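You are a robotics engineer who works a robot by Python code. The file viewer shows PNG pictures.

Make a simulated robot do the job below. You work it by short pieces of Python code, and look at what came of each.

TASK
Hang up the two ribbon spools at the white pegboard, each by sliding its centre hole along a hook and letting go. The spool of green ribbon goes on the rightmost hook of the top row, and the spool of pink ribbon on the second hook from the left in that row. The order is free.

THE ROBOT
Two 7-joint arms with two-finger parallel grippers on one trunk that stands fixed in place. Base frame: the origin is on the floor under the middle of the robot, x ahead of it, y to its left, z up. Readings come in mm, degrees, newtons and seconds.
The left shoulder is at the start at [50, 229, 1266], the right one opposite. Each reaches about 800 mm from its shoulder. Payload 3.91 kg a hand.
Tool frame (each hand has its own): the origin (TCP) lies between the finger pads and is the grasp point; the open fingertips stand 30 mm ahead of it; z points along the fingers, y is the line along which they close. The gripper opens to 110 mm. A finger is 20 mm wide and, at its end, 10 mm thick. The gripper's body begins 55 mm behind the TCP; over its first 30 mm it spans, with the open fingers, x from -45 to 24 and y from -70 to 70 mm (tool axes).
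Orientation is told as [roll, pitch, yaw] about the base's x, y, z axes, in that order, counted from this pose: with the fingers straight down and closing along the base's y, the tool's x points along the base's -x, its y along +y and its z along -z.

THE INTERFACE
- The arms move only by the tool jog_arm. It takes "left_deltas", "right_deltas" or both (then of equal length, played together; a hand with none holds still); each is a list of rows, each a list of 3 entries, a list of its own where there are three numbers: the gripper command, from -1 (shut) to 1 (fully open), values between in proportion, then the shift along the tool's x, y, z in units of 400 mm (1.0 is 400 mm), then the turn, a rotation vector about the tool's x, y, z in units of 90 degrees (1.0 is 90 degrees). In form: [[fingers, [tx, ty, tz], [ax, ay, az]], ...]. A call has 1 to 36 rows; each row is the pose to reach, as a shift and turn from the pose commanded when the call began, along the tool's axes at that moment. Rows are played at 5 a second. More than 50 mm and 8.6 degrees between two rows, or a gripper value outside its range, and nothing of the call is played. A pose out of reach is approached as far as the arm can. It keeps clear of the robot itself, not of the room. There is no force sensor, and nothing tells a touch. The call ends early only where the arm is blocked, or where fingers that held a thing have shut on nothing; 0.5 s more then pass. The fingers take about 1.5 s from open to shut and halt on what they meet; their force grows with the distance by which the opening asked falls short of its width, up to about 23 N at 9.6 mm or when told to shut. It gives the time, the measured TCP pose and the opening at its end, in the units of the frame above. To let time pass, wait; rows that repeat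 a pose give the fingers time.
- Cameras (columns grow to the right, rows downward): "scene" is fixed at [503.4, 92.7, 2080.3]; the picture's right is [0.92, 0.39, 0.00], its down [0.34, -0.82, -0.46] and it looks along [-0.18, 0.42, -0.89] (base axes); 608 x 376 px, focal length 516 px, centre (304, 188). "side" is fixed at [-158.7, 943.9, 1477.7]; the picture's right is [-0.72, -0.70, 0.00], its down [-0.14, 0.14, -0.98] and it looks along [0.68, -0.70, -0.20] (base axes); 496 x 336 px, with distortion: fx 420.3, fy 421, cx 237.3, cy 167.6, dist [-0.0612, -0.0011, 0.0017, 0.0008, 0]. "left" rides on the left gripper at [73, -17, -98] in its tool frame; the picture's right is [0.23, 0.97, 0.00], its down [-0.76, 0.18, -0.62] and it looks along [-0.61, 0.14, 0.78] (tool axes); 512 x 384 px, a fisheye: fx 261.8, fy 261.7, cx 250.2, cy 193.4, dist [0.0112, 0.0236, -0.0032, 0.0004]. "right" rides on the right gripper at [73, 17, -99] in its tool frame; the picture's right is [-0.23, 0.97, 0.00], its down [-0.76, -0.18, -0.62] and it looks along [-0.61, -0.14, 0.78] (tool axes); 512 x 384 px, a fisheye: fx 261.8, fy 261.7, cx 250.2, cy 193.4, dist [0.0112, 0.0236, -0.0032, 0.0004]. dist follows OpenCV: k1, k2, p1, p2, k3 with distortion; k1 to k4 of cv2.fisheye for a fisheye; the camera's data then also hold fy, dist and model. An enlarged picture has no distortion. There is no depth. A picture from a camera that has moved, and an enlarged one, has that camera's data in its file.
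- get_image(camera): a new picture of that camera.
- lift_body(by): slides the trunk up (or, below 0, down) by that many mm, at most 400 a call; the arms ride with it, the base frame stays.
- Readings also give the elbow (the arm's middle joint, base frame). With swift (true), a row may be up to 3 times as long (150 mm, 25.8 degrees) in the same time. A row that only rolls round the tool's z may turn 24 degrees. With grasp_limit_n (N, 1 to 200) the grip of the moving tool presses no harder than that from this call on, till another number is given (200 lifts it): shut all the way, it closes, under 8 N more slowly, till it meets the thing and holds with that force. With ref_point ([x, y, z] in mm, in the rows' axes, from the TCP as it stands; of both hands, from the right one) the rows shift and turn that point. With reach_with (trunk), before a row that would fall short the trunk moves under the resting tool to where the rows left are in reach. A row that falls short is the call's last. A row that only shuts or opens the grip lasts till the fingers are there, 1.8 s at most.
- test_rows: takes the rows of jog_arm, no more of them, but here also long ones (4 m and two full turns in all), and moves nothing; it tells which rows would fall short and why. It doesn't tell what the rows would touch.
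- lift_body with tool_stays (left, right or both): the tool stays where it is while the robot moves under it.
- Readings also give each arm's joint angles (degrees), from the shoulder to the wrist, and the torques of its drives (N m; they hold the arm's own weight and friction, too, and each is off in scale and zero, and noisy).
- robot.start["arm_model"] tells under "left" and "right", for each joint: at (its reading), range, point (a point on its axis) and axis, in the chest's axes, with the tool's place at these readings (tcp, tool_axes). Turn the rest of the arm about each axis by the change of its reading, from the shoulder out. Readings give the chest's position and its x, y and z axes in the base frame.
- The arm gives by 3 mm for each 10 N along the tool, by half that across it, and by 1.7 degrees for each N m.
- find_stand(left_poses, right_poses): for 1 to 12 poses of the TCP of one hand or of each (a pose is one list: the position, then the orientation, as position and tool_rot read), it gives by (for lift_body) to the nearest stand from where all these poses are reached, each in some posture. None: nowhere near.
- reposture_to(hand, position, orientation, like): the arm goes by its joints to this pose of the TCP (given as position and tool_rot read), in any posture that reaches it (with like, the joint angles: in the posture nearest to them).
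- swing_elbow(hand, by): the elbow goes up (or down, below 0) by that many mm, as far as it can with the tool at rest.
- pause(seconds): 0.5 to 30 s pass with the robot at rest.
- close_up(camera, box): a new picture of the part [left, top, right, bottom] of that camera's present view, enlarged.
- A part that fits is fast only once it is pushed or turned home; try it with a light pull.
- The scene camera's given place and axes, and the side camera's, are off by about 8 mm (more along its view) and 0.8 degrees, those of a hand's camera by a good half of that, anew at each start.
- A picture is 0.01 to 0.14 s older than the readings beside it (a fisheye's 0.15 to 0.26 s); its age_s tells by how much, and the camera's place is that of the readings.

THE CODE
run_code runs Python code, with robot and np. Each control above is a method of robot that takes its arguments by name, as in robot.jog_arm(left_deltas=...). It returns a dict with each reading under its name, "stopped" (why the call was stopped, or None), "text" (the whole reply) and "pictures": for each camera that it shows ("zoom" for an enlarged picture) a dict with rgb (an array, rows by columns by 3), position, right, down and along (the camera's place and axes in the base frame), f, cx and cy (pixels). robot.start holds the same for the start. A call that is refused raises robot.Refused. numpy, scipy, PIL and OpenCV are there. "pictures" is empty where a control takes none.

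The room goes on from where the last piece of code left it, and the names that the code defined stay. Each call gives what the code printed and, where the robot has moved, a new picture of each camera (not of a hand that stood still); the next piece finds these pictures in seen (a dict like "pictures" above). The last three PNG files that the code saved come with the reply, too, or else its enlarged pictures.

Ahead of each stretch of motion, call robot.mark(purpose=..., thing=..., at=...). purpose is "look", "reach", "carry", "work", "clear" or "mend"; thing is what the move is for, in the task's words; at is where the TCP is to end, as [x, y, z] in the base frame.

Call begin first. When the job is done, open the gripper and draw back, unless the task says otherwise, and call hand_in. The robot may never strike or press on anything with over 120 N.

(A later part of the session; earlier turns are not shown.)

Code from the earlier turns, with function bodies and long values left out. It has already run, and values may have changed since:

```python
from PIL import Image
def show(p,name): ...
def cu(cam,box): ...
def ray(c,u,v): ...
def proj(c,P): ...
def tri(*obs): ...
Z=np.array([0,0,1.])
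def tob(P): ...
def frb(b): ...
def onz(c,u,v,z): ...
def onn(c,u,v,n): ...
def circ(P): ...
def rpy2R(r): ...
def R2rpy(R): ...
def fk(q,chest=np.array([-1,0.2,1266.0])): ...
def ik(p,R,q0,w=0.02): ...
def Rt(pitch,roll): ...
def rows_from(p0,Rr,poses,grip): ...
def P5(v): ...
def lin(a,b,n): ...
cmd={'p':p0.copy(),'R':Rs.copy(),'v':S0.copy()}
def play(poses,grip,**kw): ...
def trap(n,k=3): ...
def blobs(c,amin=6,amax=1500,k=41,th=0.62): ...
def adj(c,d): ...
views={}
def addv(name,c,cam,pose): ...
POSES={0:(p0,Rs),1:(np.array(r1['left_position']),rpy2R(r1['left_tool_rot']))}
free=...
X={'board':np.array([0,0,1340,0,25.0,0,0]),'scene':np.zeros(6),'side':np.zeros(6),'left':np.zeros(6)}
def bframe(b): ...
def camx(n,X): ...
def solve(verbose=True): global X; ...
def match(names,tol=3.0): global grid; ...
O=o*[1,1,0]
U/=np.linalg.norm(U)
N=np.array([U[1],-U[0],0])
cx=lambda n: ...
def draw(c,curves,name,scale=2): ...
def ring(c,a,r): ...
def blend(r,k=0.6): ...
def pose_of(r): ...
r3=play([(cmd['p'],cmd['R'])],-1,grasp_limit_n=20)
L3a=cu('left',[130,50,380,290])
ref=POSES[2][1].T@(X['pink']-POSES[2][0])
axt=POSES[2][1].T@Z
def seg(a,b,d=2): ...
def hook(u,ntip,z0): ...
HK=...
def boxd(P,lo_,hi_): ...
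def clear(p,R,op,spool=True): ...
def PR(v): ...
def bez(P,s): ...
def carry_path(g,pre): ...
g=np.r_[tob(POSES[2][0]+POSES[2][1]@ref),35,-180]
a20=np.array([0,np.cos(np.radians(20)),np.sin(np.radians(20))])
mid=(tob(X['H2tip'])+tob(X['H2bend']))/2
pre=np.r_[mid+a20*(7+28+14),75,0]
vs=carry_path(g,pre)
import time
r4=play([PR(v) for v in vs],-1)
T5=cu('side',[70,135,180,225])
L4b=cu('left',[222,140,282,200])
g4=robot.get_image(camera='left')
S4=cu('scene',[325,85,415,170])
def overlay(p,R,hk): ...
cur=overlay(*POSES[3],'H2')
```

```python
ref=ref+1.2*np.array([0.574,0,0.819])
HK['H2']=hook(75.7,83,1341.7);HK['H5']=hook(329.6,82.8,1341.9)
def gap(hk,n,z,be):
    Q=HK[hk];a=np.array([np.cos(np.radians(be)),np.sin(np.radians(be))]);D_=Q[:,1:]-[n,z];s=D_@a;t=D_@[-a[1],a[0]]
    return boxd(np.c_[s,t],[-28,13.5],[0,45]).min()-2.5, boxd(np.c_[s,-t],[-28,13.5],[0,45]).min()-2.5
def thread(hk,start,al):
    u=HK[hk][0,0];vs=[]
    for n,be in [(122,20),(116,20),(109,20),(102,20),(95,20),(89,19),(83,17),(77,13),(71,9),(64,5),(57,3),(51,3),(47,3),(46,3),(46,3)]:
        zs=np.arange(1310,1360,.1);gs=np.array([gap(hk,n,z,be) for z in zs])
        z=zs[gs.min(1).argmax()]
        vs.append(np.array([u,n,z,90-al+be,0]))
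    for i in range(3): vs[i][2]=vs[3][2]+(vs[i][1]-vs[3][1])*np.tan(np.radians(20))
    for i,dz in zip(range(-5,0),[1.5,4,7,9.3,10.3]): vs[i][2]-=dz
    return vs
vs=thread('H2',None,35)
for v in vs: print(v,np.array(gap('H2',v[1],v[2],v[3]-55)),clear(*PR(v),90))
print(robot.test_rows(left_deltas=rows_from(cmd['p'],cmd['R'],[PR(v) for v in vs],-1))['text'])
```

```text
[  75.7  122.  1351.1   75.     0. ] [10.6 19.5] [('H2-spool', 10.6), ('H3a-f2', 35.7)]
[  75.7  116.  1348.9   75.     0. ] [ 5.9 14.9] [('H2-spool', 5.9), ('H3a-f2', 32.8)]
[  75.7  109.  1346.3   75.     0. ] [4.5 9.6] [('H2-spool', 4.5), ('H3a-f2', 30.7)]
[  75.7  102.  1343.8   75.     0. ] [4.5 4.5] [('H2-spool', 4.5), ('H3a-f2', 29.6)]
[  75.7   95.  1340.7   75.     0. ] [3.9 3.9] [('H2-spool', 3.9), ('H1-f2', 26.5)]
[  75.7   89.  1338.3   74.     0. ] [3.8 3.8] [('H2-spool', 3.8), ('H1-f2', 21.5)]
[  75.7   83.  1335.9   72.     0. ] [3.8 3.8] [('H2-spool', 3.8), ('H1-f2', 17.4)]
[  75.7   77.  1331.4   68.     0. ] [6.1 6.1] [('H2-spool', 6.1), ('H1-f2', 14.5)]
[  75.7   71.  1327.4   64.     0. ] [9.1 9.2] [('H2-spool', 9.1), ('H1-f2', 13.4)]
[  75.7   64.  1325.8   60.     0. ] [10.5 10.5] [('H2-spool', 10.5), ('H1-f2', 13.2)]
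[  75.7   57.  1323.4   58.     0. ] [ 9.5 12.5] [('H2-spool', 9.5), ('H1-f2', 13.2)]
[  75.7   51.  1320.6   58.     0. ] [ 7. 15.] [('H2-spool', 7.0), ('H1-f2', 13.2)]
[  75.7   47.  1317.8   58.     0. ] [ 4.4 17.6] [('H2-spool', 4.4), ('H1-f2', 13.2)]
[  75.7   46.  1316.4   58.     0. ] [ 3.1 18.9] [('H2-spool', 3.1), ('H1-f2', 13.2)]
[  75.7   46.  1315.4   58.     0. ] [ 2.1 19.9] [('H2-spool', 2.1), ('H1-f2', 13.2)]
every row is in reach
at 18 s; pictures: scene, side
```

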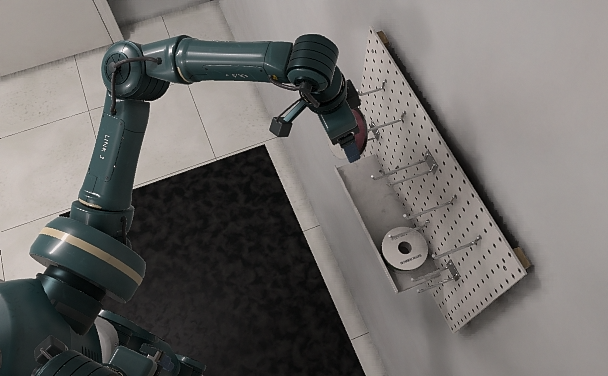

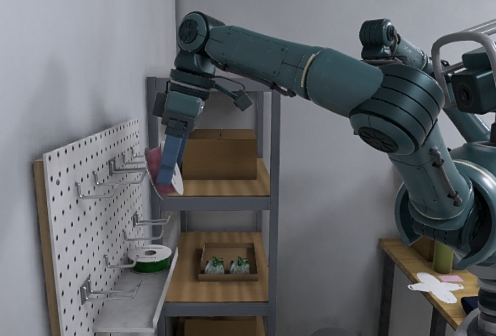

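```python
vs[-3][2]=1317.3;vs[-2][2]=1315.0;vs[-1][2]=1314.0
blend(r4,0.6)
r5=play([PR(v) for v in vs],-1)
time.sleep(0.5)
POSES[4]=pose_of(r5);X['v4']=np.zeros(6)
addv('L5a',cu('left',[190,110,320,270]),'left',4);addv('T6',cu('side',[70,135,180,225]),'side',None);addv('S5',cu('scene',[345,75,435,160]),'scene',None)
```

```text
stopped None t 20.7 tcp [  75.3   51.2 1330.5] aim [  75.7   51.8 1328. ] rot err [0.24, 0.0, 0.06] open 89.3
 q [6.7, 121.6, -0.4, 83.4, -79.3, 74.7, -140.0] tq [5.2, 9.53, 6.8, -2.8, -0.45, -0.07, 0.05] chest [-0.9, 0.1, 1266.8]
at 21 s; pictures: scene, left, side, 065_zoom.png, 066_zoom.png, 067_zoom.png
```

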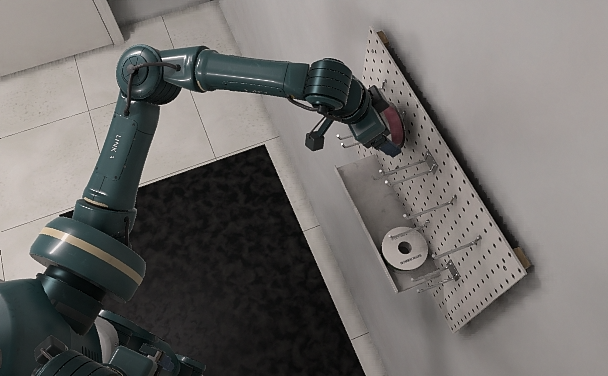

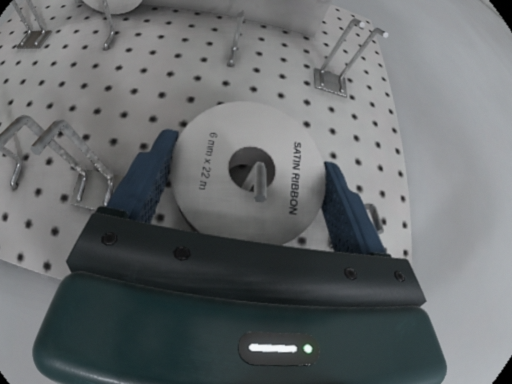

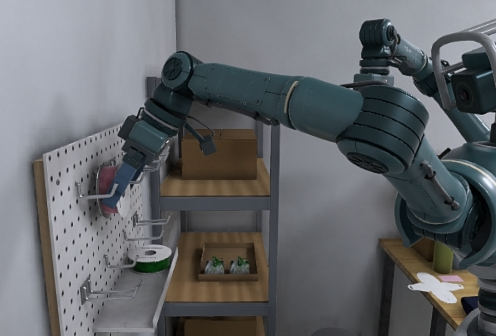

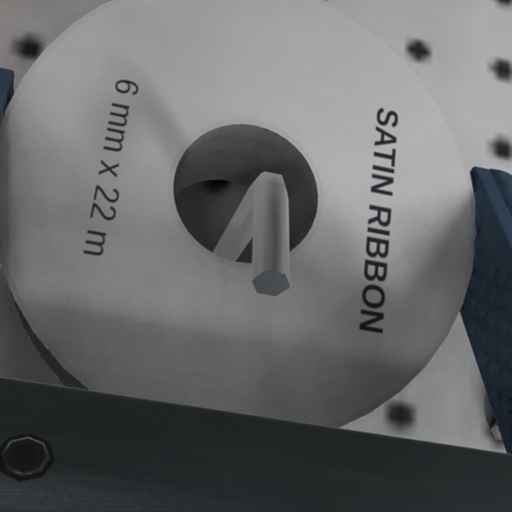

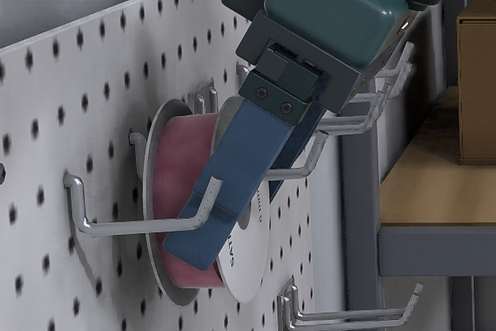

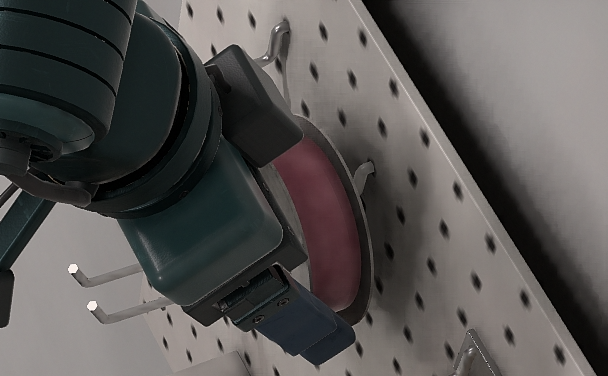

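```python
print(tob(POSES[4][0]+POSES[4][1]@ref))
cur=overlay(*POSES[4],'H2');draw(cx('L5a'),cur,'a.png');draw(cx('T6'),cur,'b.png')
al2=33
gg=np.r_[tob(X['green']),al2,-180];print(gg)
for al_ in (30,33,35):
  for op in (102,104,110): print(al_,op,clear(*PR(np.r_[gg[:3],al_,-180]),op,False))
end=vs[-1].copy()
out=[end+[0,dn,dz,0,0] for dn,dz in [(0,0),(8,2),(26,4),(50,5),(72,4),(88,2)]]
for v in out: print(v,clear(*PR(v),101,False))
preg=gg+[0,70,30,0,0]
a=out[-1];back=[np.r_[bez([a[:3],[a[0]+20,200,a[2]-10],[preg[0],205,preg[2]+45],preg[:3]],s),a[3:]+(preg[3:]-a[3:])*min(1,s*1.0)] for s in trap(25,3)]
for v in back: print(v,clear(*PR(v),104,False))
```

```text
[  75.3   45.4 1316.5]
[ 244.8   48.7 1134.7   33.  -180. ]
30 102 [('L4a-f2', 10.6), ('L3-body', 12.1)]
30 104 [('L4a-f2', 10.0), ('L3-body', 12.1)]
30 110 [('L4a-f2', 8.4), ('L3-body', 12.1)]
33 102 [('L4a-f2', 9.0), ('L3-body', 9.1)]
33 104 [('L4a-f2', 8.3), ('L3-body', 9.1)]
33 110 [('L4a-f2', 6.4), ('L3-body', 9.1)]
35 102 [('L3-body', 7.4), ('L4a-f2', 8.1)]
35 104 [('L4a-f2', 7.3), ('L3-body', 7.4)]
35 110 [('L4a-f2', 5.2), ('L3-body', 7.4)]
[  75.7   46.  1314.    58.     0. ] [('H1-f2', 7.7), ('H1-f', 12.7)]
[  75.7   54.  1316.    58.     0. ] [('H1-f2', 7.7), ('H1-f', 12.7)]
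[  75.7   72.  1318.    58.     0. ] [('H1-f2', 10.6), ('H1-f', 15.5)]
[  75.7   96.  1319.    58.     0. ] [('H3a-f2', 23.3), ('H3a-f', 28.3)]
[  75.7  118.  1318.    58.     0. ] [('H3a-f2', 29.5), ('H3a-f', 34.2)]
[  75.7  134.  1316.    58.     0. ] [('H3a-f2', 40.4), ('H3a-f', 43.9)]
[  76.7  136.8 1315.5   57.6   -2.6] [('H3a-f2', 39.3), ('H3a-f', 42.6)]
[  79.   142.3 1314.2   56.9   -7.8] [('H3a-f2', 38.8), ('H3a-f', 42.0)]
[  83.7  149.8 1311.5   55.8  -15.7] [('H3a-f2', 38.4), ('H3a-f', 41.2)]
[  89.5  156.6 1308.    54.7  -23.5] [('H3a-f2', 38.3), ('H3a-f', 40.5)]
[  96.4  162.7 1303.7   53.7  -31.3] [('H3a-f2', 38.5), ('H3a-f', 40.2)]
[ 104.2  168.1 1298.7   52.6  -39.1] [('H3a-f2', 39.0), ('H3a-f', 40.2)]
[ 112.8  172.7 1293.    51.5  -47. ] [('H3a-f2', 40.0), ('H3a-f', 40.8)]
[ 122.   176.5 1286.8   50.4  -54.8] [('H3a-f2', 41.6), ('H3a-f', 42.0)]
[ 131.7  179.5 1280.    49.3  -62.6] [('H3a-f', 43.8), ('H3a-f2', 43.9)]
[ 141.8  181.6 1272.9   48.2  -70.4] [('H3a-f', 46.4), ('H3a-f2', 47.1)]
[ 152.2  183.  1265.3   47.1  -78.3] [('H3a-f', 50.0), ('H3a-f2', 50.6)]
[ 162.6  183.5 1257.5   46.   -86.1] [('H3a-f2', 54.3), ('H3a-f', 54.4)]
[ 172.9  183.2 1249.4   45.   -93.9] [('H3a-f2', 58.0), ('H3b-f2', 58.2)]
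[ 183.1  182.  1241.2   43.9 -101.7] [('H3b-f2', 61.1), ('H3a-f2', 61.8)]
[ 193.   179.9 1232.8   42.8 -109.6] [('H3b-f2', 65.4), ('H3a-f2', 66.2)]
[ 202.4  176.9 1224.5   41.7 -117.4] [('H3b-f2', 71.1), ('H3a-f2', 71.9)]
[ 211.2  173.  1216.1   40.6 -125.2] [('H3b-f2', 78.0), ('L3-f', 78.5)]
[ 219.3  168.1 1207.9   39.5 -133. ] [('L3-f', 70.2), ('H4-cam', 85.1)]
[ 226.6  162.4 1199.9   38.4 -140.9] [('L3-f', 62.2), ('H4-cam', 78.1)]
[ 232.8  155.6 1192.1   37.3 -148.7] [('L3-f', 54.8), ('L3-f2', 70.0)]
[ 237.8  147.9 1184.6   36.3 -156.5] [('L3-f', 48.8), ('L3-f2', 62.3)]
[ 241.6  139.2 1177.5   35.2 -164.3] [('L3-f', 44.9), ('lip-f', 52.7)]
[ 244.   129.5 1170.8   34.1 -172.2] [('lip-f', 40.7), ('L4a-f', 43.2)]
[ 244.7  122.4 1166.7   33.4 -177.4] [('lip-f', 33.7), ('L4a-f', 33.8)]
[ 244.8  118.7 1164.7   33.  -180. ] [('L4a-f', 29.2), ('lip-f', 30.9)]
at 21 s; pictures: a.png, b.png
```

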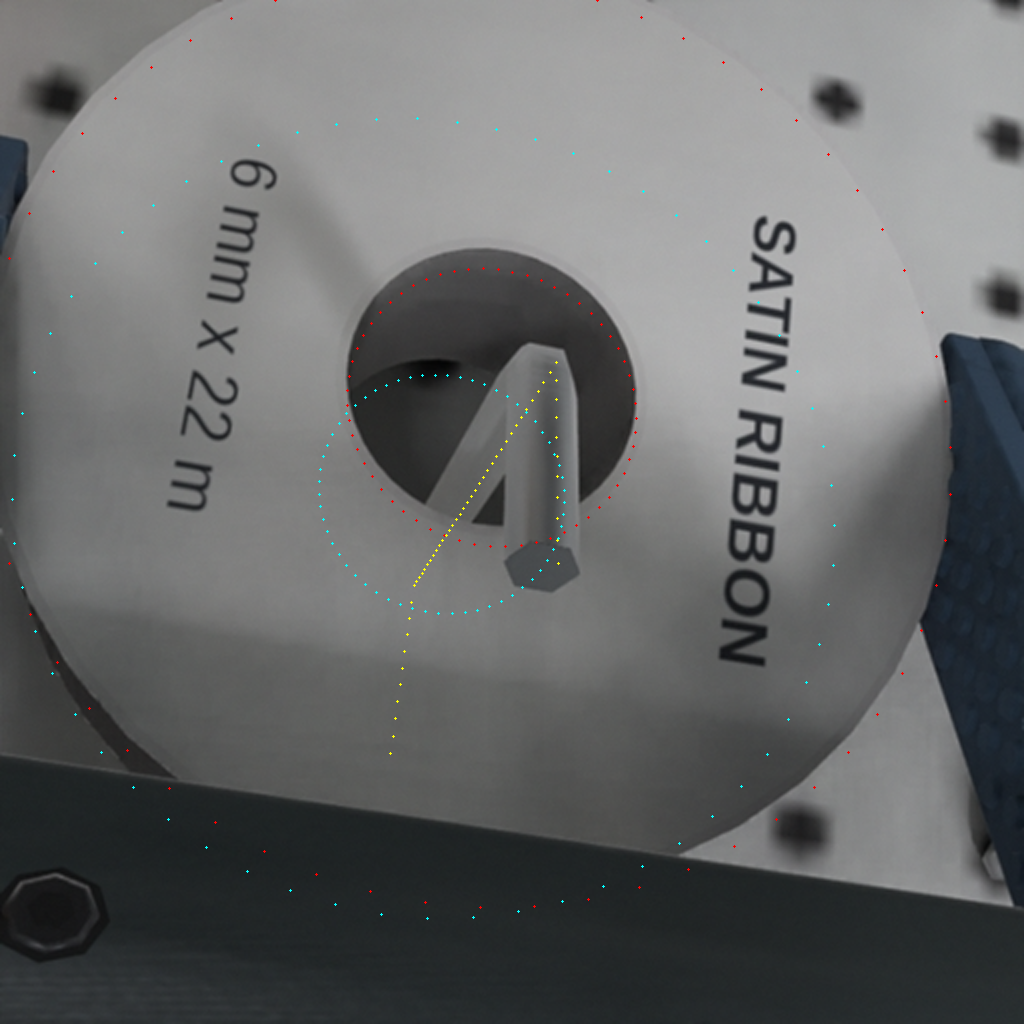

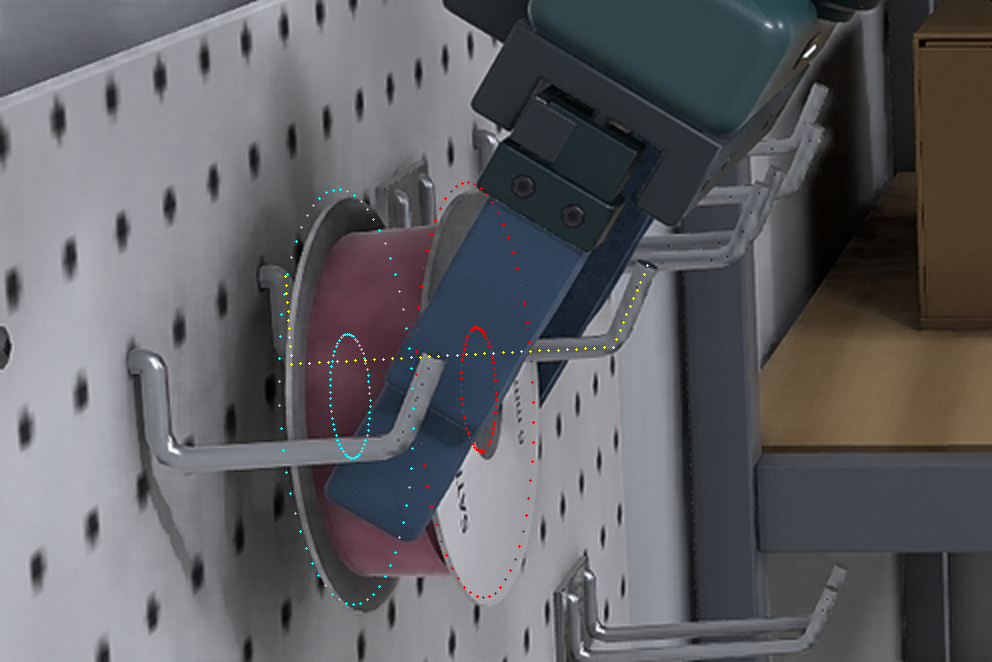

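```python
blend(r5,0.2)
gr=lambda mm: mm/55-1
robot.mark(purpose='clear',thing='spool of pink ribbon',at=PR(out[-1])[0].tolist())
r6=play([(cmd['p'],cmd['R'])]+[PR(v) for v in out[1:]],gr(101))
time.sleep(0.5)
POSES[5]=pose_of(r6);X['v5']=np.zeros(6)
addv('L6a',cu('left',[150,70,350,270]),'left',5);addv('T7',cu('side',[70,135,180,225]),'side',None);addv('L6b',cu('left',[10,70,190,240]),'left',5)
```

```text
stopped None t 22.7 tcp [  75.9  139.1 1330.7] aim [  75.7  139.8 1330. ] rot err [-0.17, 0.1, -0.27] open 101.1
 q [28.1, 124.0, -11.6, 104.1, -80.2, 80.0, -129.5] tq [2.84, 7.75, 8.24, -4.14, -0.42, -0.1, -0.07] chest [-0.8, 0.2, 1266.8]
at 23 s; pictures: scene, left, side, 070_zoom.png, 071_zoom.png, 072_zoom.png
```

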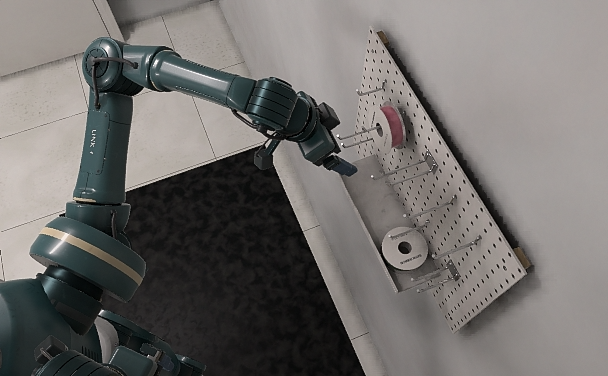

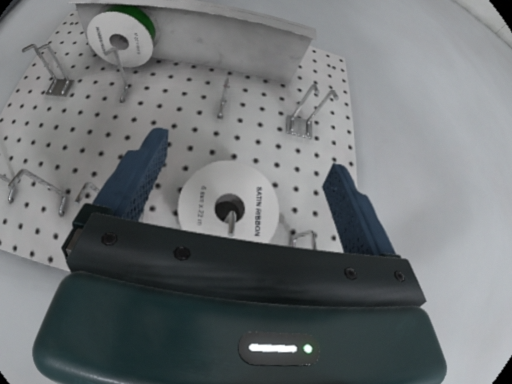

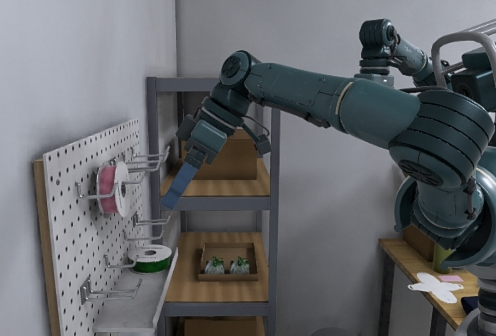

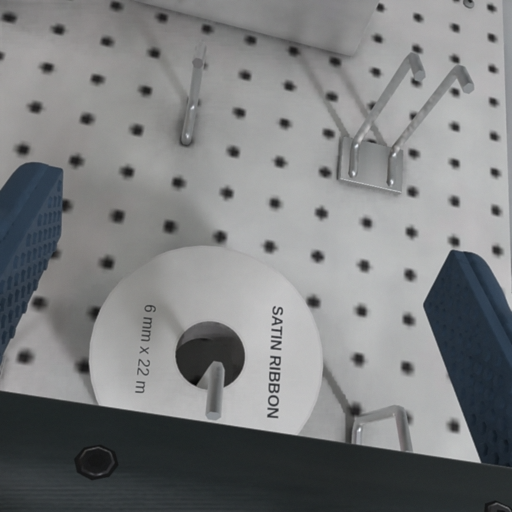

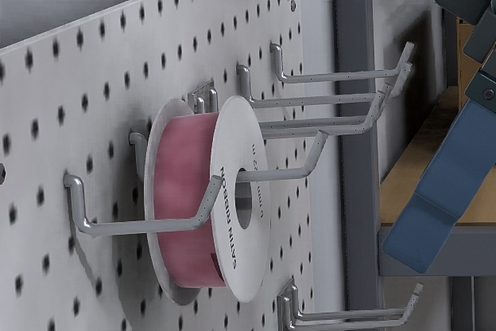

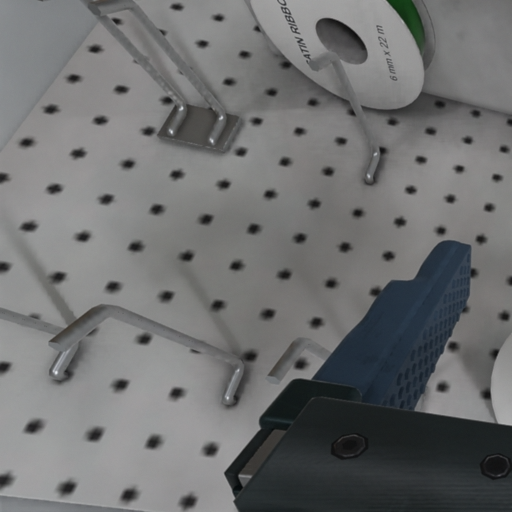

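```python
match(['L6a','L6b'],4);solve(False);match(['L6a','L6b'],1.5);solve(False)
for k in ['board','left','v3','v5']: print(k,np.round(X[k],2).tolist())
for k in ['H5tip','H5bend','green','L3tip','L4atip']: print(k,tob(X[k]))
blend(r6,0.4)
al2=32;gg=np.r_[tob(X['green']),al2,-180];gg[2]-=0.3
preg=gg+[0,62,24,0,0];a=out[-1]
w=np.r_[.35,.7,np.ones(21),.8];ss=np.cumsum(w)/w.sum()
vs=[np.r_[bez([a[:3],[a[0]+30,190,a[2]-15],[preg[0],195,preg[2]+35],preg[:3]],s),a[3:]+(preg[3:]-a[3:])*s] for s in ss]
vs+=[gg+np.array([0,62,24,0,0])*k for k in (.8,.6,.41,.25,.12,.04,0)]
for v in vs: print(v,clear(*PR(v),105,False))
print(robot.test_rows(left_deltas=rows_from(cmd['p'],cmd['R'],[PR(v) for v in vs],gr(105)))['text'])
```

```text
board [-0.51, 0.1, 1341.64, 0.03, 25.39, -0.01, 0.05]
left [-1.49, -0.86, -11.72, -0.31, 0.39, 0.14]
v3 [-0.29, -0.14, -0.33, 0.04, 0.24, -0.13]
v5 [0.18, 0.05, -0.06, -0.04, -0.05, -0.03]
H5tip [ 329.6   82.7 1344.1]
H5bend [ 329.3   74.4 1325.9]
green [ 244.9   48.7 1134.6]
L3tip [ 228.2   82.7 1191.9]
L4atip [ 318.9   82.6 1191.7]
[  77.2  136.5 1315.2   57.6   -2.8] [('H3a-f2', 38.5), ('H3a-f', 41.7)]
[  80.5  141.4 1313.4   56.8   -8.3] [('H3a-f2', 37.0), ('H3a-f', 40.1)]
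[  86.2  147.8 1309.8   55.7  -16.1] [('H3a-f2', 35.3), ('H3a-f', 38.1)]
[  93.   153.6 1305.4   54.5  -24. ] [('H3a-f2', 34.1), ('H3a-f', 36.5)]
[ 100.6  158.8 1300.2   53.4  -31.9] [('H3a-f2', 33.4), ('H3a-f', 35.4)]
[ 108.9  163.2 1294.3   52.3  -39.8] [('H3a-f2', 33.5), ('H3a-f', 35.0)]
[ 117.9  167.  1287.7   51.1  -47.7] [('H3a-f2', 34.4), ('H3a-f', 35.4)]
[ 127.3  170.1 1280.5   50.   -55.5] [('H3a-f2', 36.1), ('H3a-f', 36.8)]
[ 137.2  172.5 1272.9   48.8  -63.4] [('H3a-f2', 38.6), ('H3a-f', 39.3)]
[ 147.3  174.2 1264.8   47.7  -71.3] [('H3a-f2', 42.0), ('H3a-f', 43.1)]
[ 157.5  175.  1256.5   46.6  -79.2] [('H3a-f2', 46.0), ('H3a-f', 48.2)]
[ 167.7  175.1 1247.9   45.4  -87. ] [('H3a-f2', 50.6), ('H3b-f2', 51.9)]
[ 177.8  174.4 1239.2   44.3  -94.9] [('H3b-f2', 55.2), ('H3a-f2', 55.9)]
[ 187.7  172.9 1230.4   43.2 -102.8] [('H3b-f2', 59.8), ('H3a-f2', 61.6)]
[ 197.1  170.5 1221.7   42.  -110.7] [('H3b-f2', 65.9), ('H3a-f2', 67.5)]
[ 206.1  167.3 1213.    40.9 -118.6] [('H3b-f2', 73.0), ('L3-f', 73.4)]
[ 214.4  163.2 1204.5   39.7 -126.4] [('L3-f', 65.4), ('H3b-f2', 80.8)]
[ 222.   158.2 1196.3   38.6 -134.3] [('L3-f', 57.8), ('L3-f2', 73.3)]
[ 228.7  152.3 1188.5   37.5 -142.2] [('L3-f', 50.9), ('L3-f2', 65.5)]
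[ 234.5  145.5 1181.1   36.3 -150.1] [('L3-f', 45.5), ('L3-f2', 58.4)]
[ 239.   137.7 1174.2   35.2 -157.9] [('L3-f', 42.2), ('lip-f', 49.6)]
[ 242.4  129.  1167.9   34.  -165.8] [('lip-f', 38.4), ('L3-f', 41.6)]
[ 244.4  119.2 1162.3   32.9 -173.7] [('lip-f', 27.2), ('L4a-f', 36.0)]
[ 244.9  110.7 1158.3   32.  -180. ] [('lip-f', 21.5), ('L4a-f', 25.5)]
[ 244.9   98.3 1153.5   32.  -180. ] [('lip-f', 15.3), ('L4a-f2', 22.1)]
[ 244.9   85.9 1148.7   32.  -180. ] [('L4a-f2', 15.2), ('lip-f', 16.6)]
[ 244.9   74.1 1144.2   32.  -180. ] [('L4a-f2', 13.0), ('lip-f2', 16.0)]
[ 244.9   64.2 1140.3   32.  -180. ] [('L4a-f2', 11.3), ('lip-f2', 18.0)]
[ 244.9   56.1 1137.2   32.  -180. ] [('L4a-f2', 9.9), ('L3-body', 17.7)]
[ 244.9   51.2 1135.3   32.  -180. ] [('L4a-f2', 9.1), ('L3-body', 12.5)]
[ 244.9   48.7 1134.3   32.  -180. ] [('L4a-f2', 8.7), ('L3-body', 10.0)]
every row is in reach
at 23 s; pictures: scene, side
```

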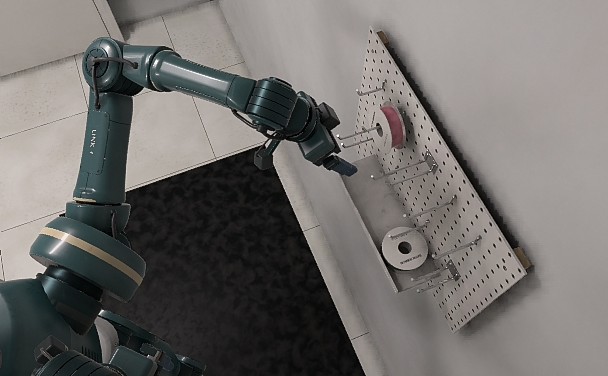

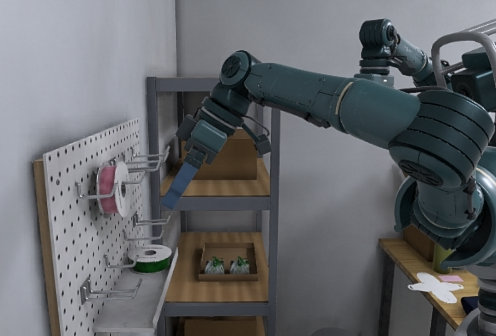

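```python
robot.mark(purpose='reach',thing='spool of green ribbon',at=PR(gg)[0].tolist())
r7=play([PR(v) for v in vs],gr(106))
time.sleep(0.5)
POSES[6]=pose_of(r7);X['v6']=np.zeros(6)
addv('L7a',cu('left',[130,50,380,290]),'left',6);addv('T8',cu('side',[105,205,225,295]),'side',None);addv('L7b',cu('left',[70,0,270,130]),'left',6)
match(['L7a','L7b'],4);solve(False);match(['L7a','L7b'],1.5);solve(False)
print(X['v6'],'green in tool',POSES[6][1].T@(X['green']-POSES[6][0]),proj(cx('L7a'),X['green']))
```

```text
stopped None t 29.1 tcp [ 245.2   64.1 1139.3] aim [ 244.9   62.7 1140.2] rot err [-0.02, 0.1, 0.2] open 106.1
 q [-41.6, 120.6, 22.6, 108.7, -139.7, 64.8, 108.4] tq [9.13, 5.83, 8.07, -2.49, -1.02, 0.23, 0.03] chest [-0.9, 0.3, 1266.1]
[-0.   0.7 -0.9  0.  -0.   0. ] green in tool [ 4.2 -0.4 15.9] [[247.9 262.8]]
at 29 s; pictures: scene, left, side, 077_zoom.png, 078_zoom.png, 079_zoom.png
```

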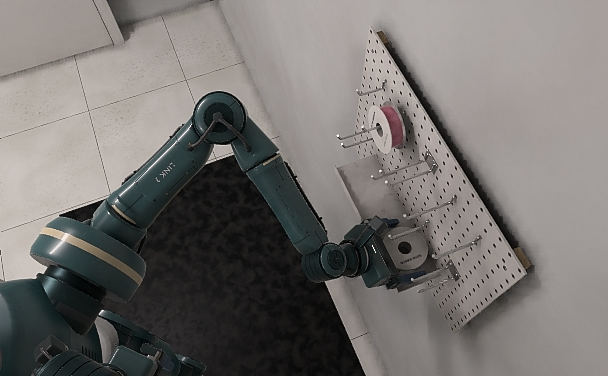

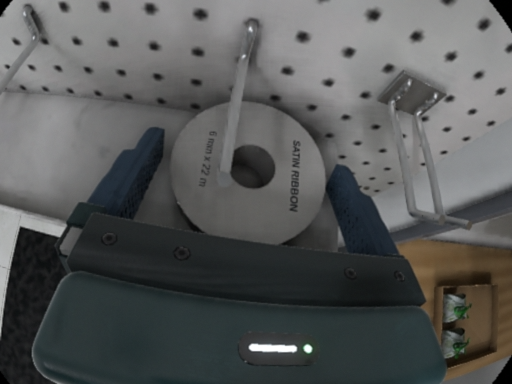

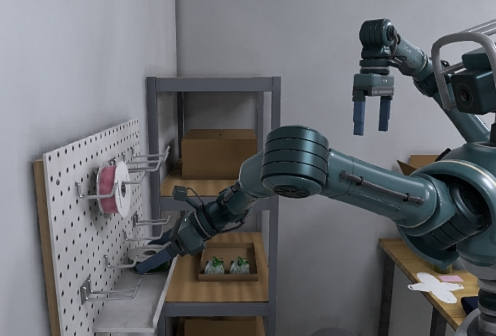

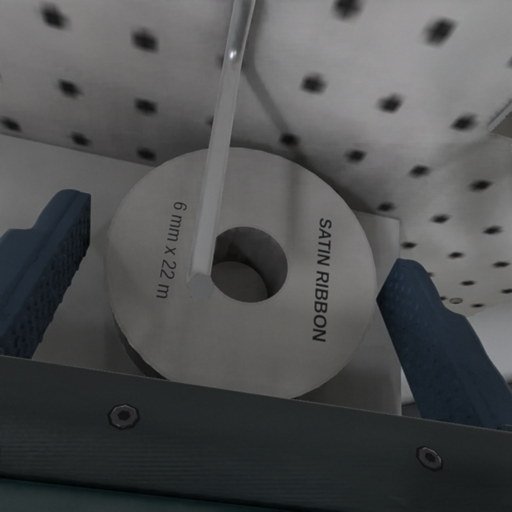

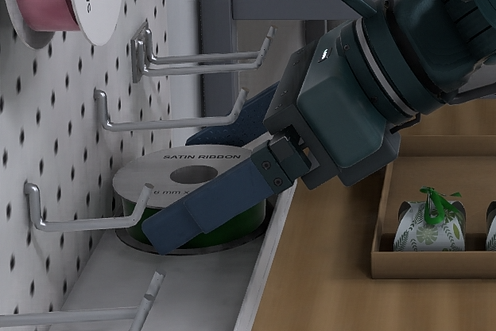

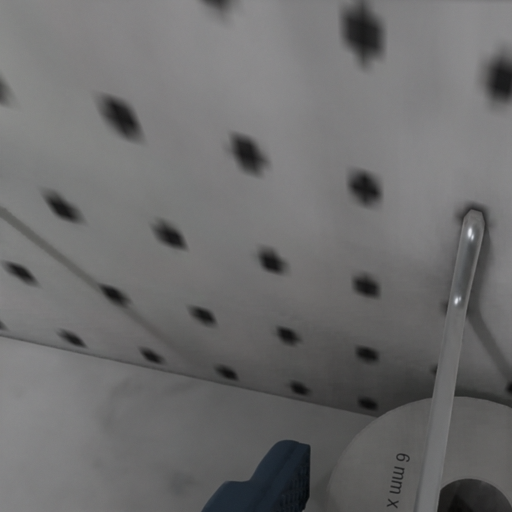

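```python
blend(r7,0.5)
r8=play([(cmd['p'],cmd['R'])],-1,grasp_limit_n=20)
L8=cu('left',[130,50,380,290])
pk=pose_of(r8);ref_pink=ref.copy()
cc=cx('L7a');cn=adj(views['L7a'][0],X['left'])
ptrue=pk[0]+(cc['position']-cn['position'])
ref=pk[1].T@(X['green']-ptrue);print('ref',ref);ref[1]=0;axt=Rt(al2,-180).T@Z
g=np.r_[tob(cmd['p']+cmd['R']@ref),al2,-180];print(g)
mid=(tob(X['H5tip'])+tob(X['H5bend']))/2;mid[0]=329.6
pre=np.r_[mid+a20*(7+28+12),90-al2+20,0]
vs=carry_path(g,pre);vs[0][1]-=0.8;vs[1][1]-=1
for v in vs: print(v,clear(*PR(v),90))
print(robot.test_rows(left_deltas=rows_from(cmd['p'],cmd['R'],[PR(v) for v in vs],-1))['text'])
th5=thread('H5',None,al2)
print(robot.test_rows(left_deltas=rows_from(cmd['p'],cmd['R'],[PR(v) for v in vs[1::2]+th5],-1))['text'])
```

```text
stopped None t 30.1 tcp [ 245.    63.  1140.2] aim [ 245.1   63.4 1139.7] rot err [-0.01, 0.05, 0.1] open 89.1
 q [-41.4, 120.5, 22.5, 108.7, -139.7, 64.7, 108.1] tq [8.73, 6.38, 8.42, -2.71, -0.85, 0.27, 0.02] chest [-1.0, 0.2, 1266.1]
ref [ 2.8 -0.1 16.6]
[ 245.1   47.8 1133.4   32.  -180. ]
[ 245.1   47.  1140.4   32.  -180. ] [('lip-spool', 1.0), ('L3-body', 11.6)]
[ 245.1   46.8 1149.4   32.  -180. ] [('lip-spool', 2.8), ('L4a-f2', 11.8)]
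[ 245.1   48.8 1155.4   32.  -180. ] [('lip-spool', 7.5), ('L4a-f2', 11.8)]
[ 245.1   57.8 1156.4   32.  -180. ] [('lip-spool', 8.4), ('L3-spool', 11.4)]
[ 245.1   75.8 1156.4   32.  -180. ] [('lip-spool', 8.4), ('L3-spool', 12.3)]
[ 245.1   97.8 1156.9   32.  -180. ] [('lip-spool', 8.9), ('L3-spool', 13.0)]
[ 245.1  119.8 1158.4   32.  -180. ] [('lip-spool', 10.4), ('L3-spool', 12.8)]
[ 245.2  125.2 1159.1   32.9 -176.5] [('lip-spool', 9.0), ('L3-spool', 13.7)]
[ 245.7  133.2 1161.2   34.3 -171. ] [('lip-spool', 8.9), ('L3-spool', 17.3)]
[ 246.9  142.3 1165.    36.1 -164.1] [('lip-spool', 13.2), ('L3-spool', 23.4)]
[ 248.8  150.4 1170.2   37.8 -157.2] [('lip-spool', 21.2), ('L3-spool', 28.5)]
[ 251.2  157.5 1176.5   39.6 -150.3] [('lip-spool', 30.3), ('L3-spool', 32.3)]
[ 254.1  163.7 1183.9   41.4 -143.4] [('L3-spool', 37.4), ('lip-spool', 39.7)]
[ 257.5  168.9 1192.2   43.1 -136.5] [('L3-spool', 41.9), ('lip-spool', 49.3)]
[ 261.3  173.2 1201.3   44.9 -129.6] [('L3-spool', 44.7), ('L3-f', 55.9)]
[ 265.3  176.7 1211.1   46.7 -122.6] [('L3-spool', 47.9), ('L3-f', 63.7)]
[ 269.7  179.3 1221.4   48.4 -115.7] [('L3-spool', 53.5), ('L4a-spool', 65.4)]
[ 274.3  181.2 1232.1   50.2 -108.8] [('L3-spool', 61.0), ('L4a-spool', 68.0)]
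[ 279.   182.2 1243.1   52.  -101.9] [('H4-f2', 67.8), ('L3-spool', 69.8)]
[ 283.8  182.4 1254.2   53.7  -95. ] [('H4-f2', 61.3), ('H4-f', 66.2)]
[ 288.7  181.9 1265.3   55.5  -88.1] [('H4-f2', 56.5), ('H4-f', 61.2)]
[ 293.5  180.8 1276.3   57.3  -81.2] [('H4-f2', 55.7), ('H4-f', 59.8)]
[ 298.3  178.9 1287.    59.   -74.3] [('H5-f2', 54.0), ('H4-spool', 55.8)]
[ 302.9  176.3 1297.4   60.8  -67.4] [('H5-f2', 45.5), ('H5-f', 48.4)]
[ 307.4  173.2 1307.2   62.5  -60.5] [('H5-f2', 38.3), ('H5-f', 40.7)]
[ 311.6  169.4 1316.4   64.3  -53.6] [('H5-f2', 35.4), ('H5-f', 35.9)]
[ 315.5  165.  1324.8   66.1  -46.6] [('H5-spool', 30.2), ('H5-f', 34.6)]
[ 319.1  160.1 1332.3   67.8  -39.7] [('H5-spool', 26.1), ('H5-f', 36.7)]
[ 322.2  154.6 1338.7   69.6  -32.8] [('H5-spool', 26.0), ('H5-f', 39.4)]
[ 324.8  148.7 1344.    71.4  -25.9] [('H5-spool', 26.5), ('H5-f', 41.6)]
[ 327.   142.3 1348.    73.1  -19. ] [('H5-spool', 24.6), ('H4-spool', 38.1)]
[ 328.5  135.4 1350.5   74.9  -12.1] [('H5-spool', 20.6), ('H4-spool', 31.7)]
[ 329.3  129.6 1351.5   76.3   -6.6] [('H5-spool', 16.5), ('H4-spool', 28.5)]
[ 329.5  125.5 1351.5   77.3   -2.8] [('H5-spool', 13.4), ('H4-f', 25.7)]
[ 329.6  123.2 1351.3   77.8   -0.7] [('H5-spool', 11.6), ('H4-f', 23.4)]
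[ 329.6  122.4 1351.1   78.     0. ] [('H5-spool', 10.9), ('H4-f', 22.7)]
every row is in reach
every row is in reach
at 30 s; pictures: scene, left, side, 082_zoom.png
```

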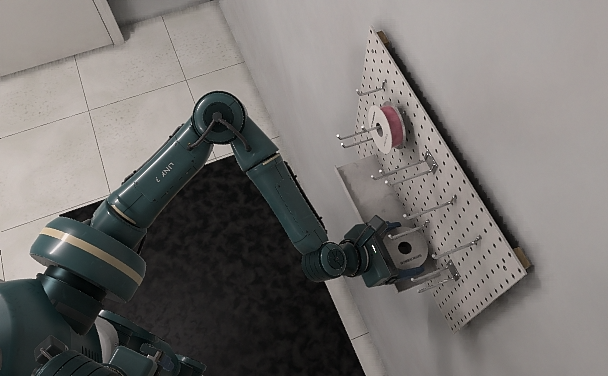

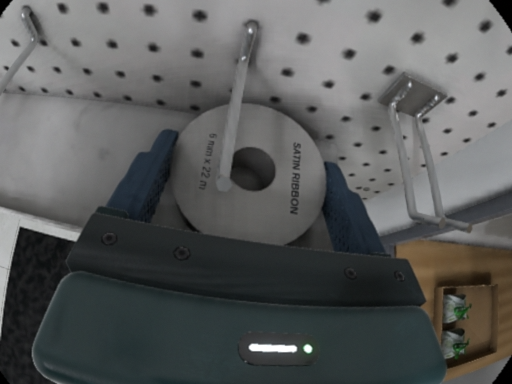

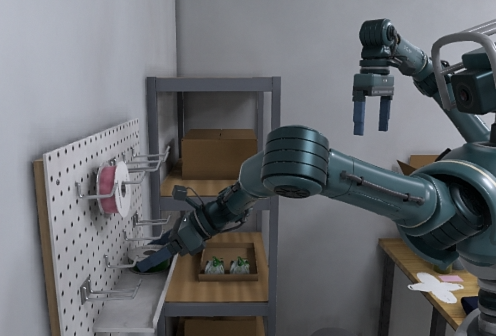

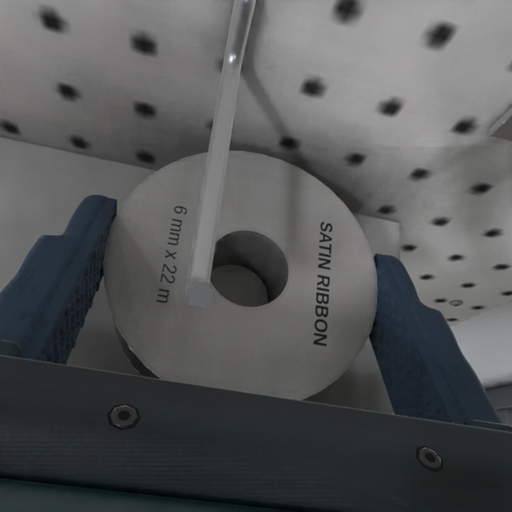

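```python
POSES[6]=pk;addv('L7a',L8,'left',6);addv('L7b',cu('left',[70,0,270,130]),'left',6);X['v6']=np.zeros(6)
match(['L7a','L7b'],4);solve(False);match(['L7a','L7b'],1.5);solve(False)
ptrue=pk[0]+(cx('L7a')['position']-adj(L8,X['left'])['position'])
ref=pk[1].T@(X['green']-ptrue);print('ref',ref,X['v6']);ref[1]=0
blend(r8,0.9)
g=np.r_[tob(cmd['p']+cmd['R']@ref),al2,-180];print(g)
vs=carry_path(g,pre);vs[0][1]-=0.8;vs[1][1]-=1
robot.mark(purpose='carry',thing='spool of green ribbon',at=PR([329.6,46,1314,61,0])[0].tolist())
r9=play([PR(v) for v in vs],-1)
POSES[7]=pose_of(r9);X['v7']=np.zeros(6)
addv('L9a',cu('left',[150,70,350,260]),'left',7);addv('L9b',cu('left',[300,60,480,240]),'left',7);addv('T9',cu('side',[115,120,205,190]),'side',None);addv('S9',cu('scene',[395,215,495,295]),'scene',None)
match(['L9a','L9b'],4);solve(False);match(['L9a','L9b'],1.5);solve(False);print(X['v7'],tob(POSES[7][0]+POSES[7][1]@ref))
cur=overlay(*POSES[7],'H5')
draw(cx('L9a'),cur,'a.png');draw(cx('T9'),cur,'b.png');draw(cx('S9'),cur,'c.png')
```

```text
ref [ 3.1  0.  14.4] [-0.1 -0.1  0.5  0.1 -0.   0. ]
[ 245.    49.1 1135.2   32.  -180. ]
stopped stopped in row 8 (left hand): the held thing left the tool; the commanded pose is now the measured one t 32.3 tcp [ 244.4  136.9 1166.6] aim [ 329.6  122.3 1365.9] rot err [69.74, -0.17, -165.5] open 55.7
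 q [-32.5, 118.5, 22.1, 124.0, -136.8, 76.8, 110.0] tq [7.31, 5.8, 7.67, -2.55, -0.85, 0.21, -0.09] chest [-1.1, 0.1, 1266.1]
[-0.1 -0.7  0.   0.   0.   0. ] [ 244.4  123.  1161.5]
at 32 s; pictures: scene, left, side, a.png, b.png, c.png
```

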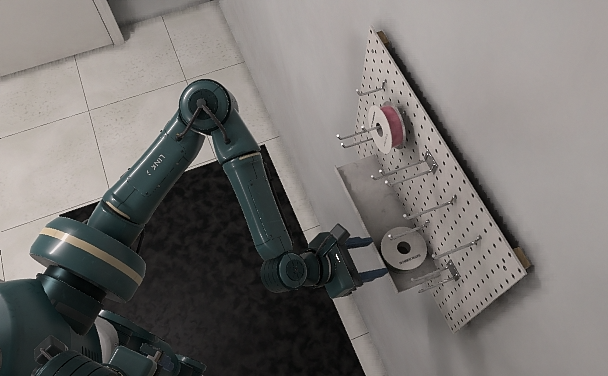

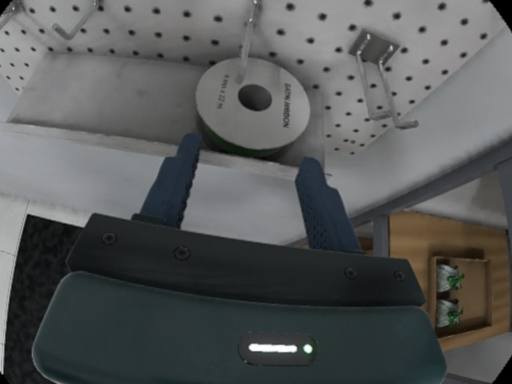

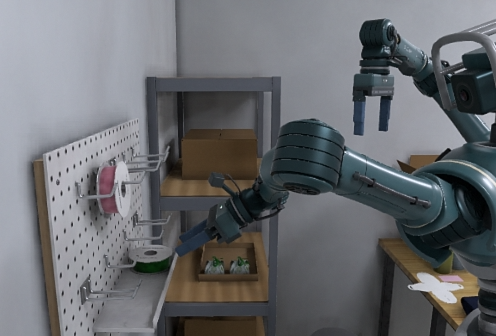

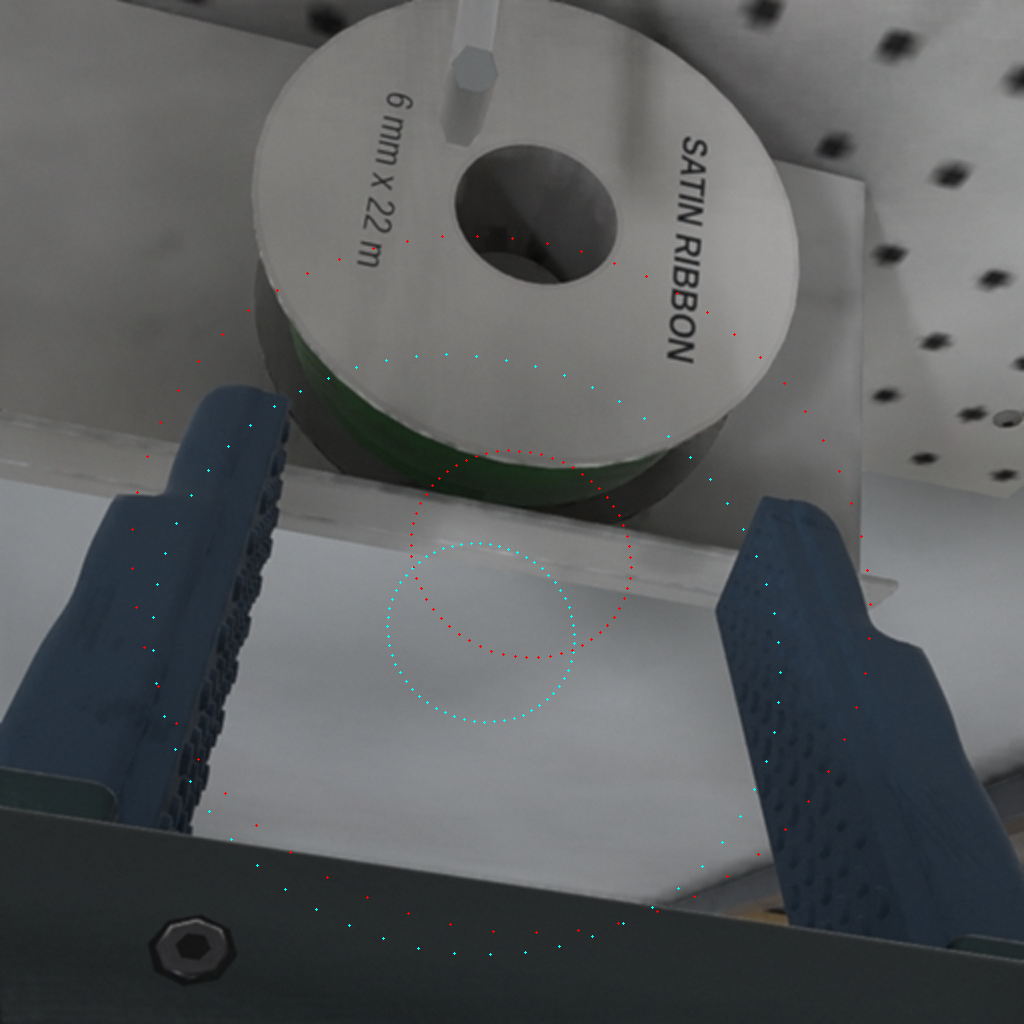

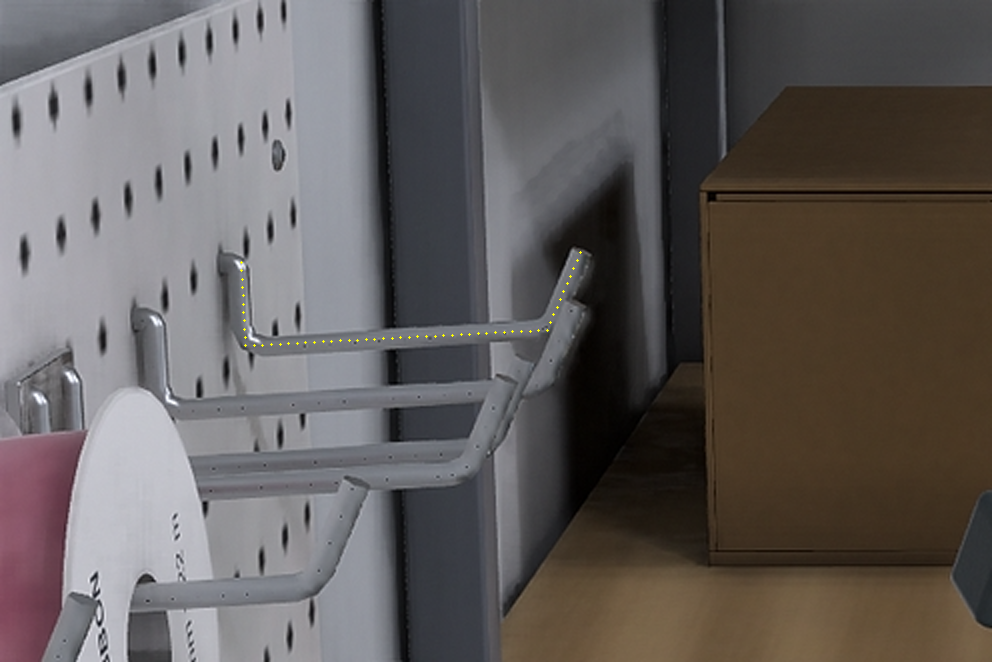

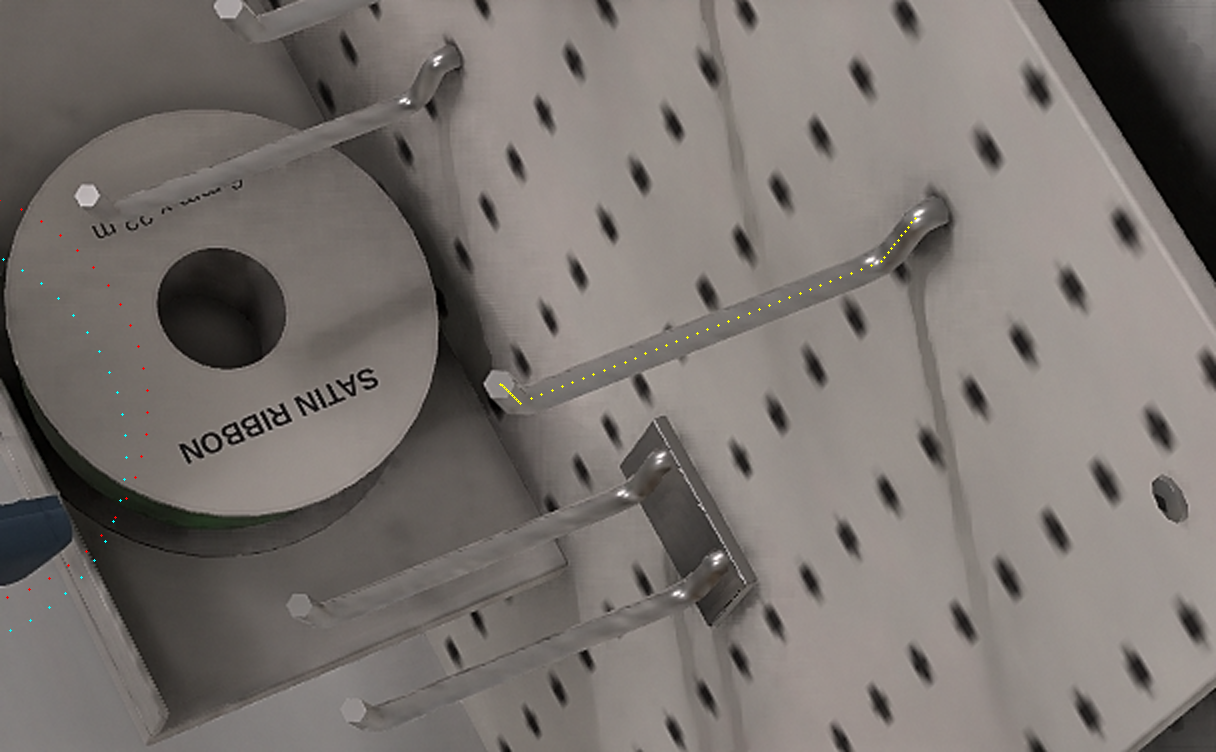

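```python
addv('H9',cu('scene',[375,220,440,277]),'scene',None);addv('I9',cu('side',[115,228,190,285]),'side',None);addv('L9c',cu('left',[180,30,340,190]),'left',7)
print('green now',tob(onz(cx('S9'),110.5,154,1134.5)),tob(onz(cx('L9a'),268,107,1134.5)),'before',tob(X['green']))
BW=lambda Q:O+np.array(Q)@np.array([U,N,Z])
cur=[(ring(X['green'],Z,45),(255,0,0)),(ring(X['green']-28*Z,Z,45),(0,255,255)),(BW(seg([150,95,1120],[315,95,1120],4)),(255,255,0)),(BW(seg([150,98,1120],[315,98,1120],4)),(255,0,255)),(BW(HK['L3']),(255,255,0))]
draw(cx('H9'),cur,'a.png');draw(cx('I9'),cur,'b.png');draw(cx('L9c'),cur,'c.png')
print(r9['text'])
```

```text
green now [ 244.1   50.7 1134.5] [ 244.3   51.  1134.5] before [ 245.    48.9 1134.7]
time_s: 32.3
left_position: [472.5, 431.4, 1166.6]
left_tool_rot: [-0.6, 57.7, -135.8]
left_opening: 55.7
left_joint angles: [-32.5, 118.5, 22.1, 124.0, -136.8, 76.8, 110.0]
left_joint torques: [7.31, 5.8, 7.67, -2.55, -0.85, 0.21, -0.09]
left_elbow: [149.8, 497.0, 1385.9]
right_position: [282.9, 50.3, 1399.1]
right_tool_rot: [0.2, -0.1, 0.0]
right_opening: 110.2
right_joint angles: [137.8, 4.8, -81.9, 82.0, -42.8, 104.8, -92.7]
right_joint torques: [9.69, 3.71, 4.46, -4.41, -0.01, 0.05, -0.01]
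right_elbow: [254.0, -234.2, 1497.8]
left joints allow a turn about the tool's z of: [300.0, -70.0]
trunk travel left (down, up): [-485.0, 18.0]
chest position: [-1.1, 0.1, 1266.1]
chest axes: [[1.0, 0.0, 0.0001], [0.0, 1.0, 0.0001], [-0.0001, -0.0001, 1.0]]
stopped in row 8 (left hand): the held thing left the tool; the commanded pose is now the measured one
at 34 s; pictures: a.png, b.png, c.png
```

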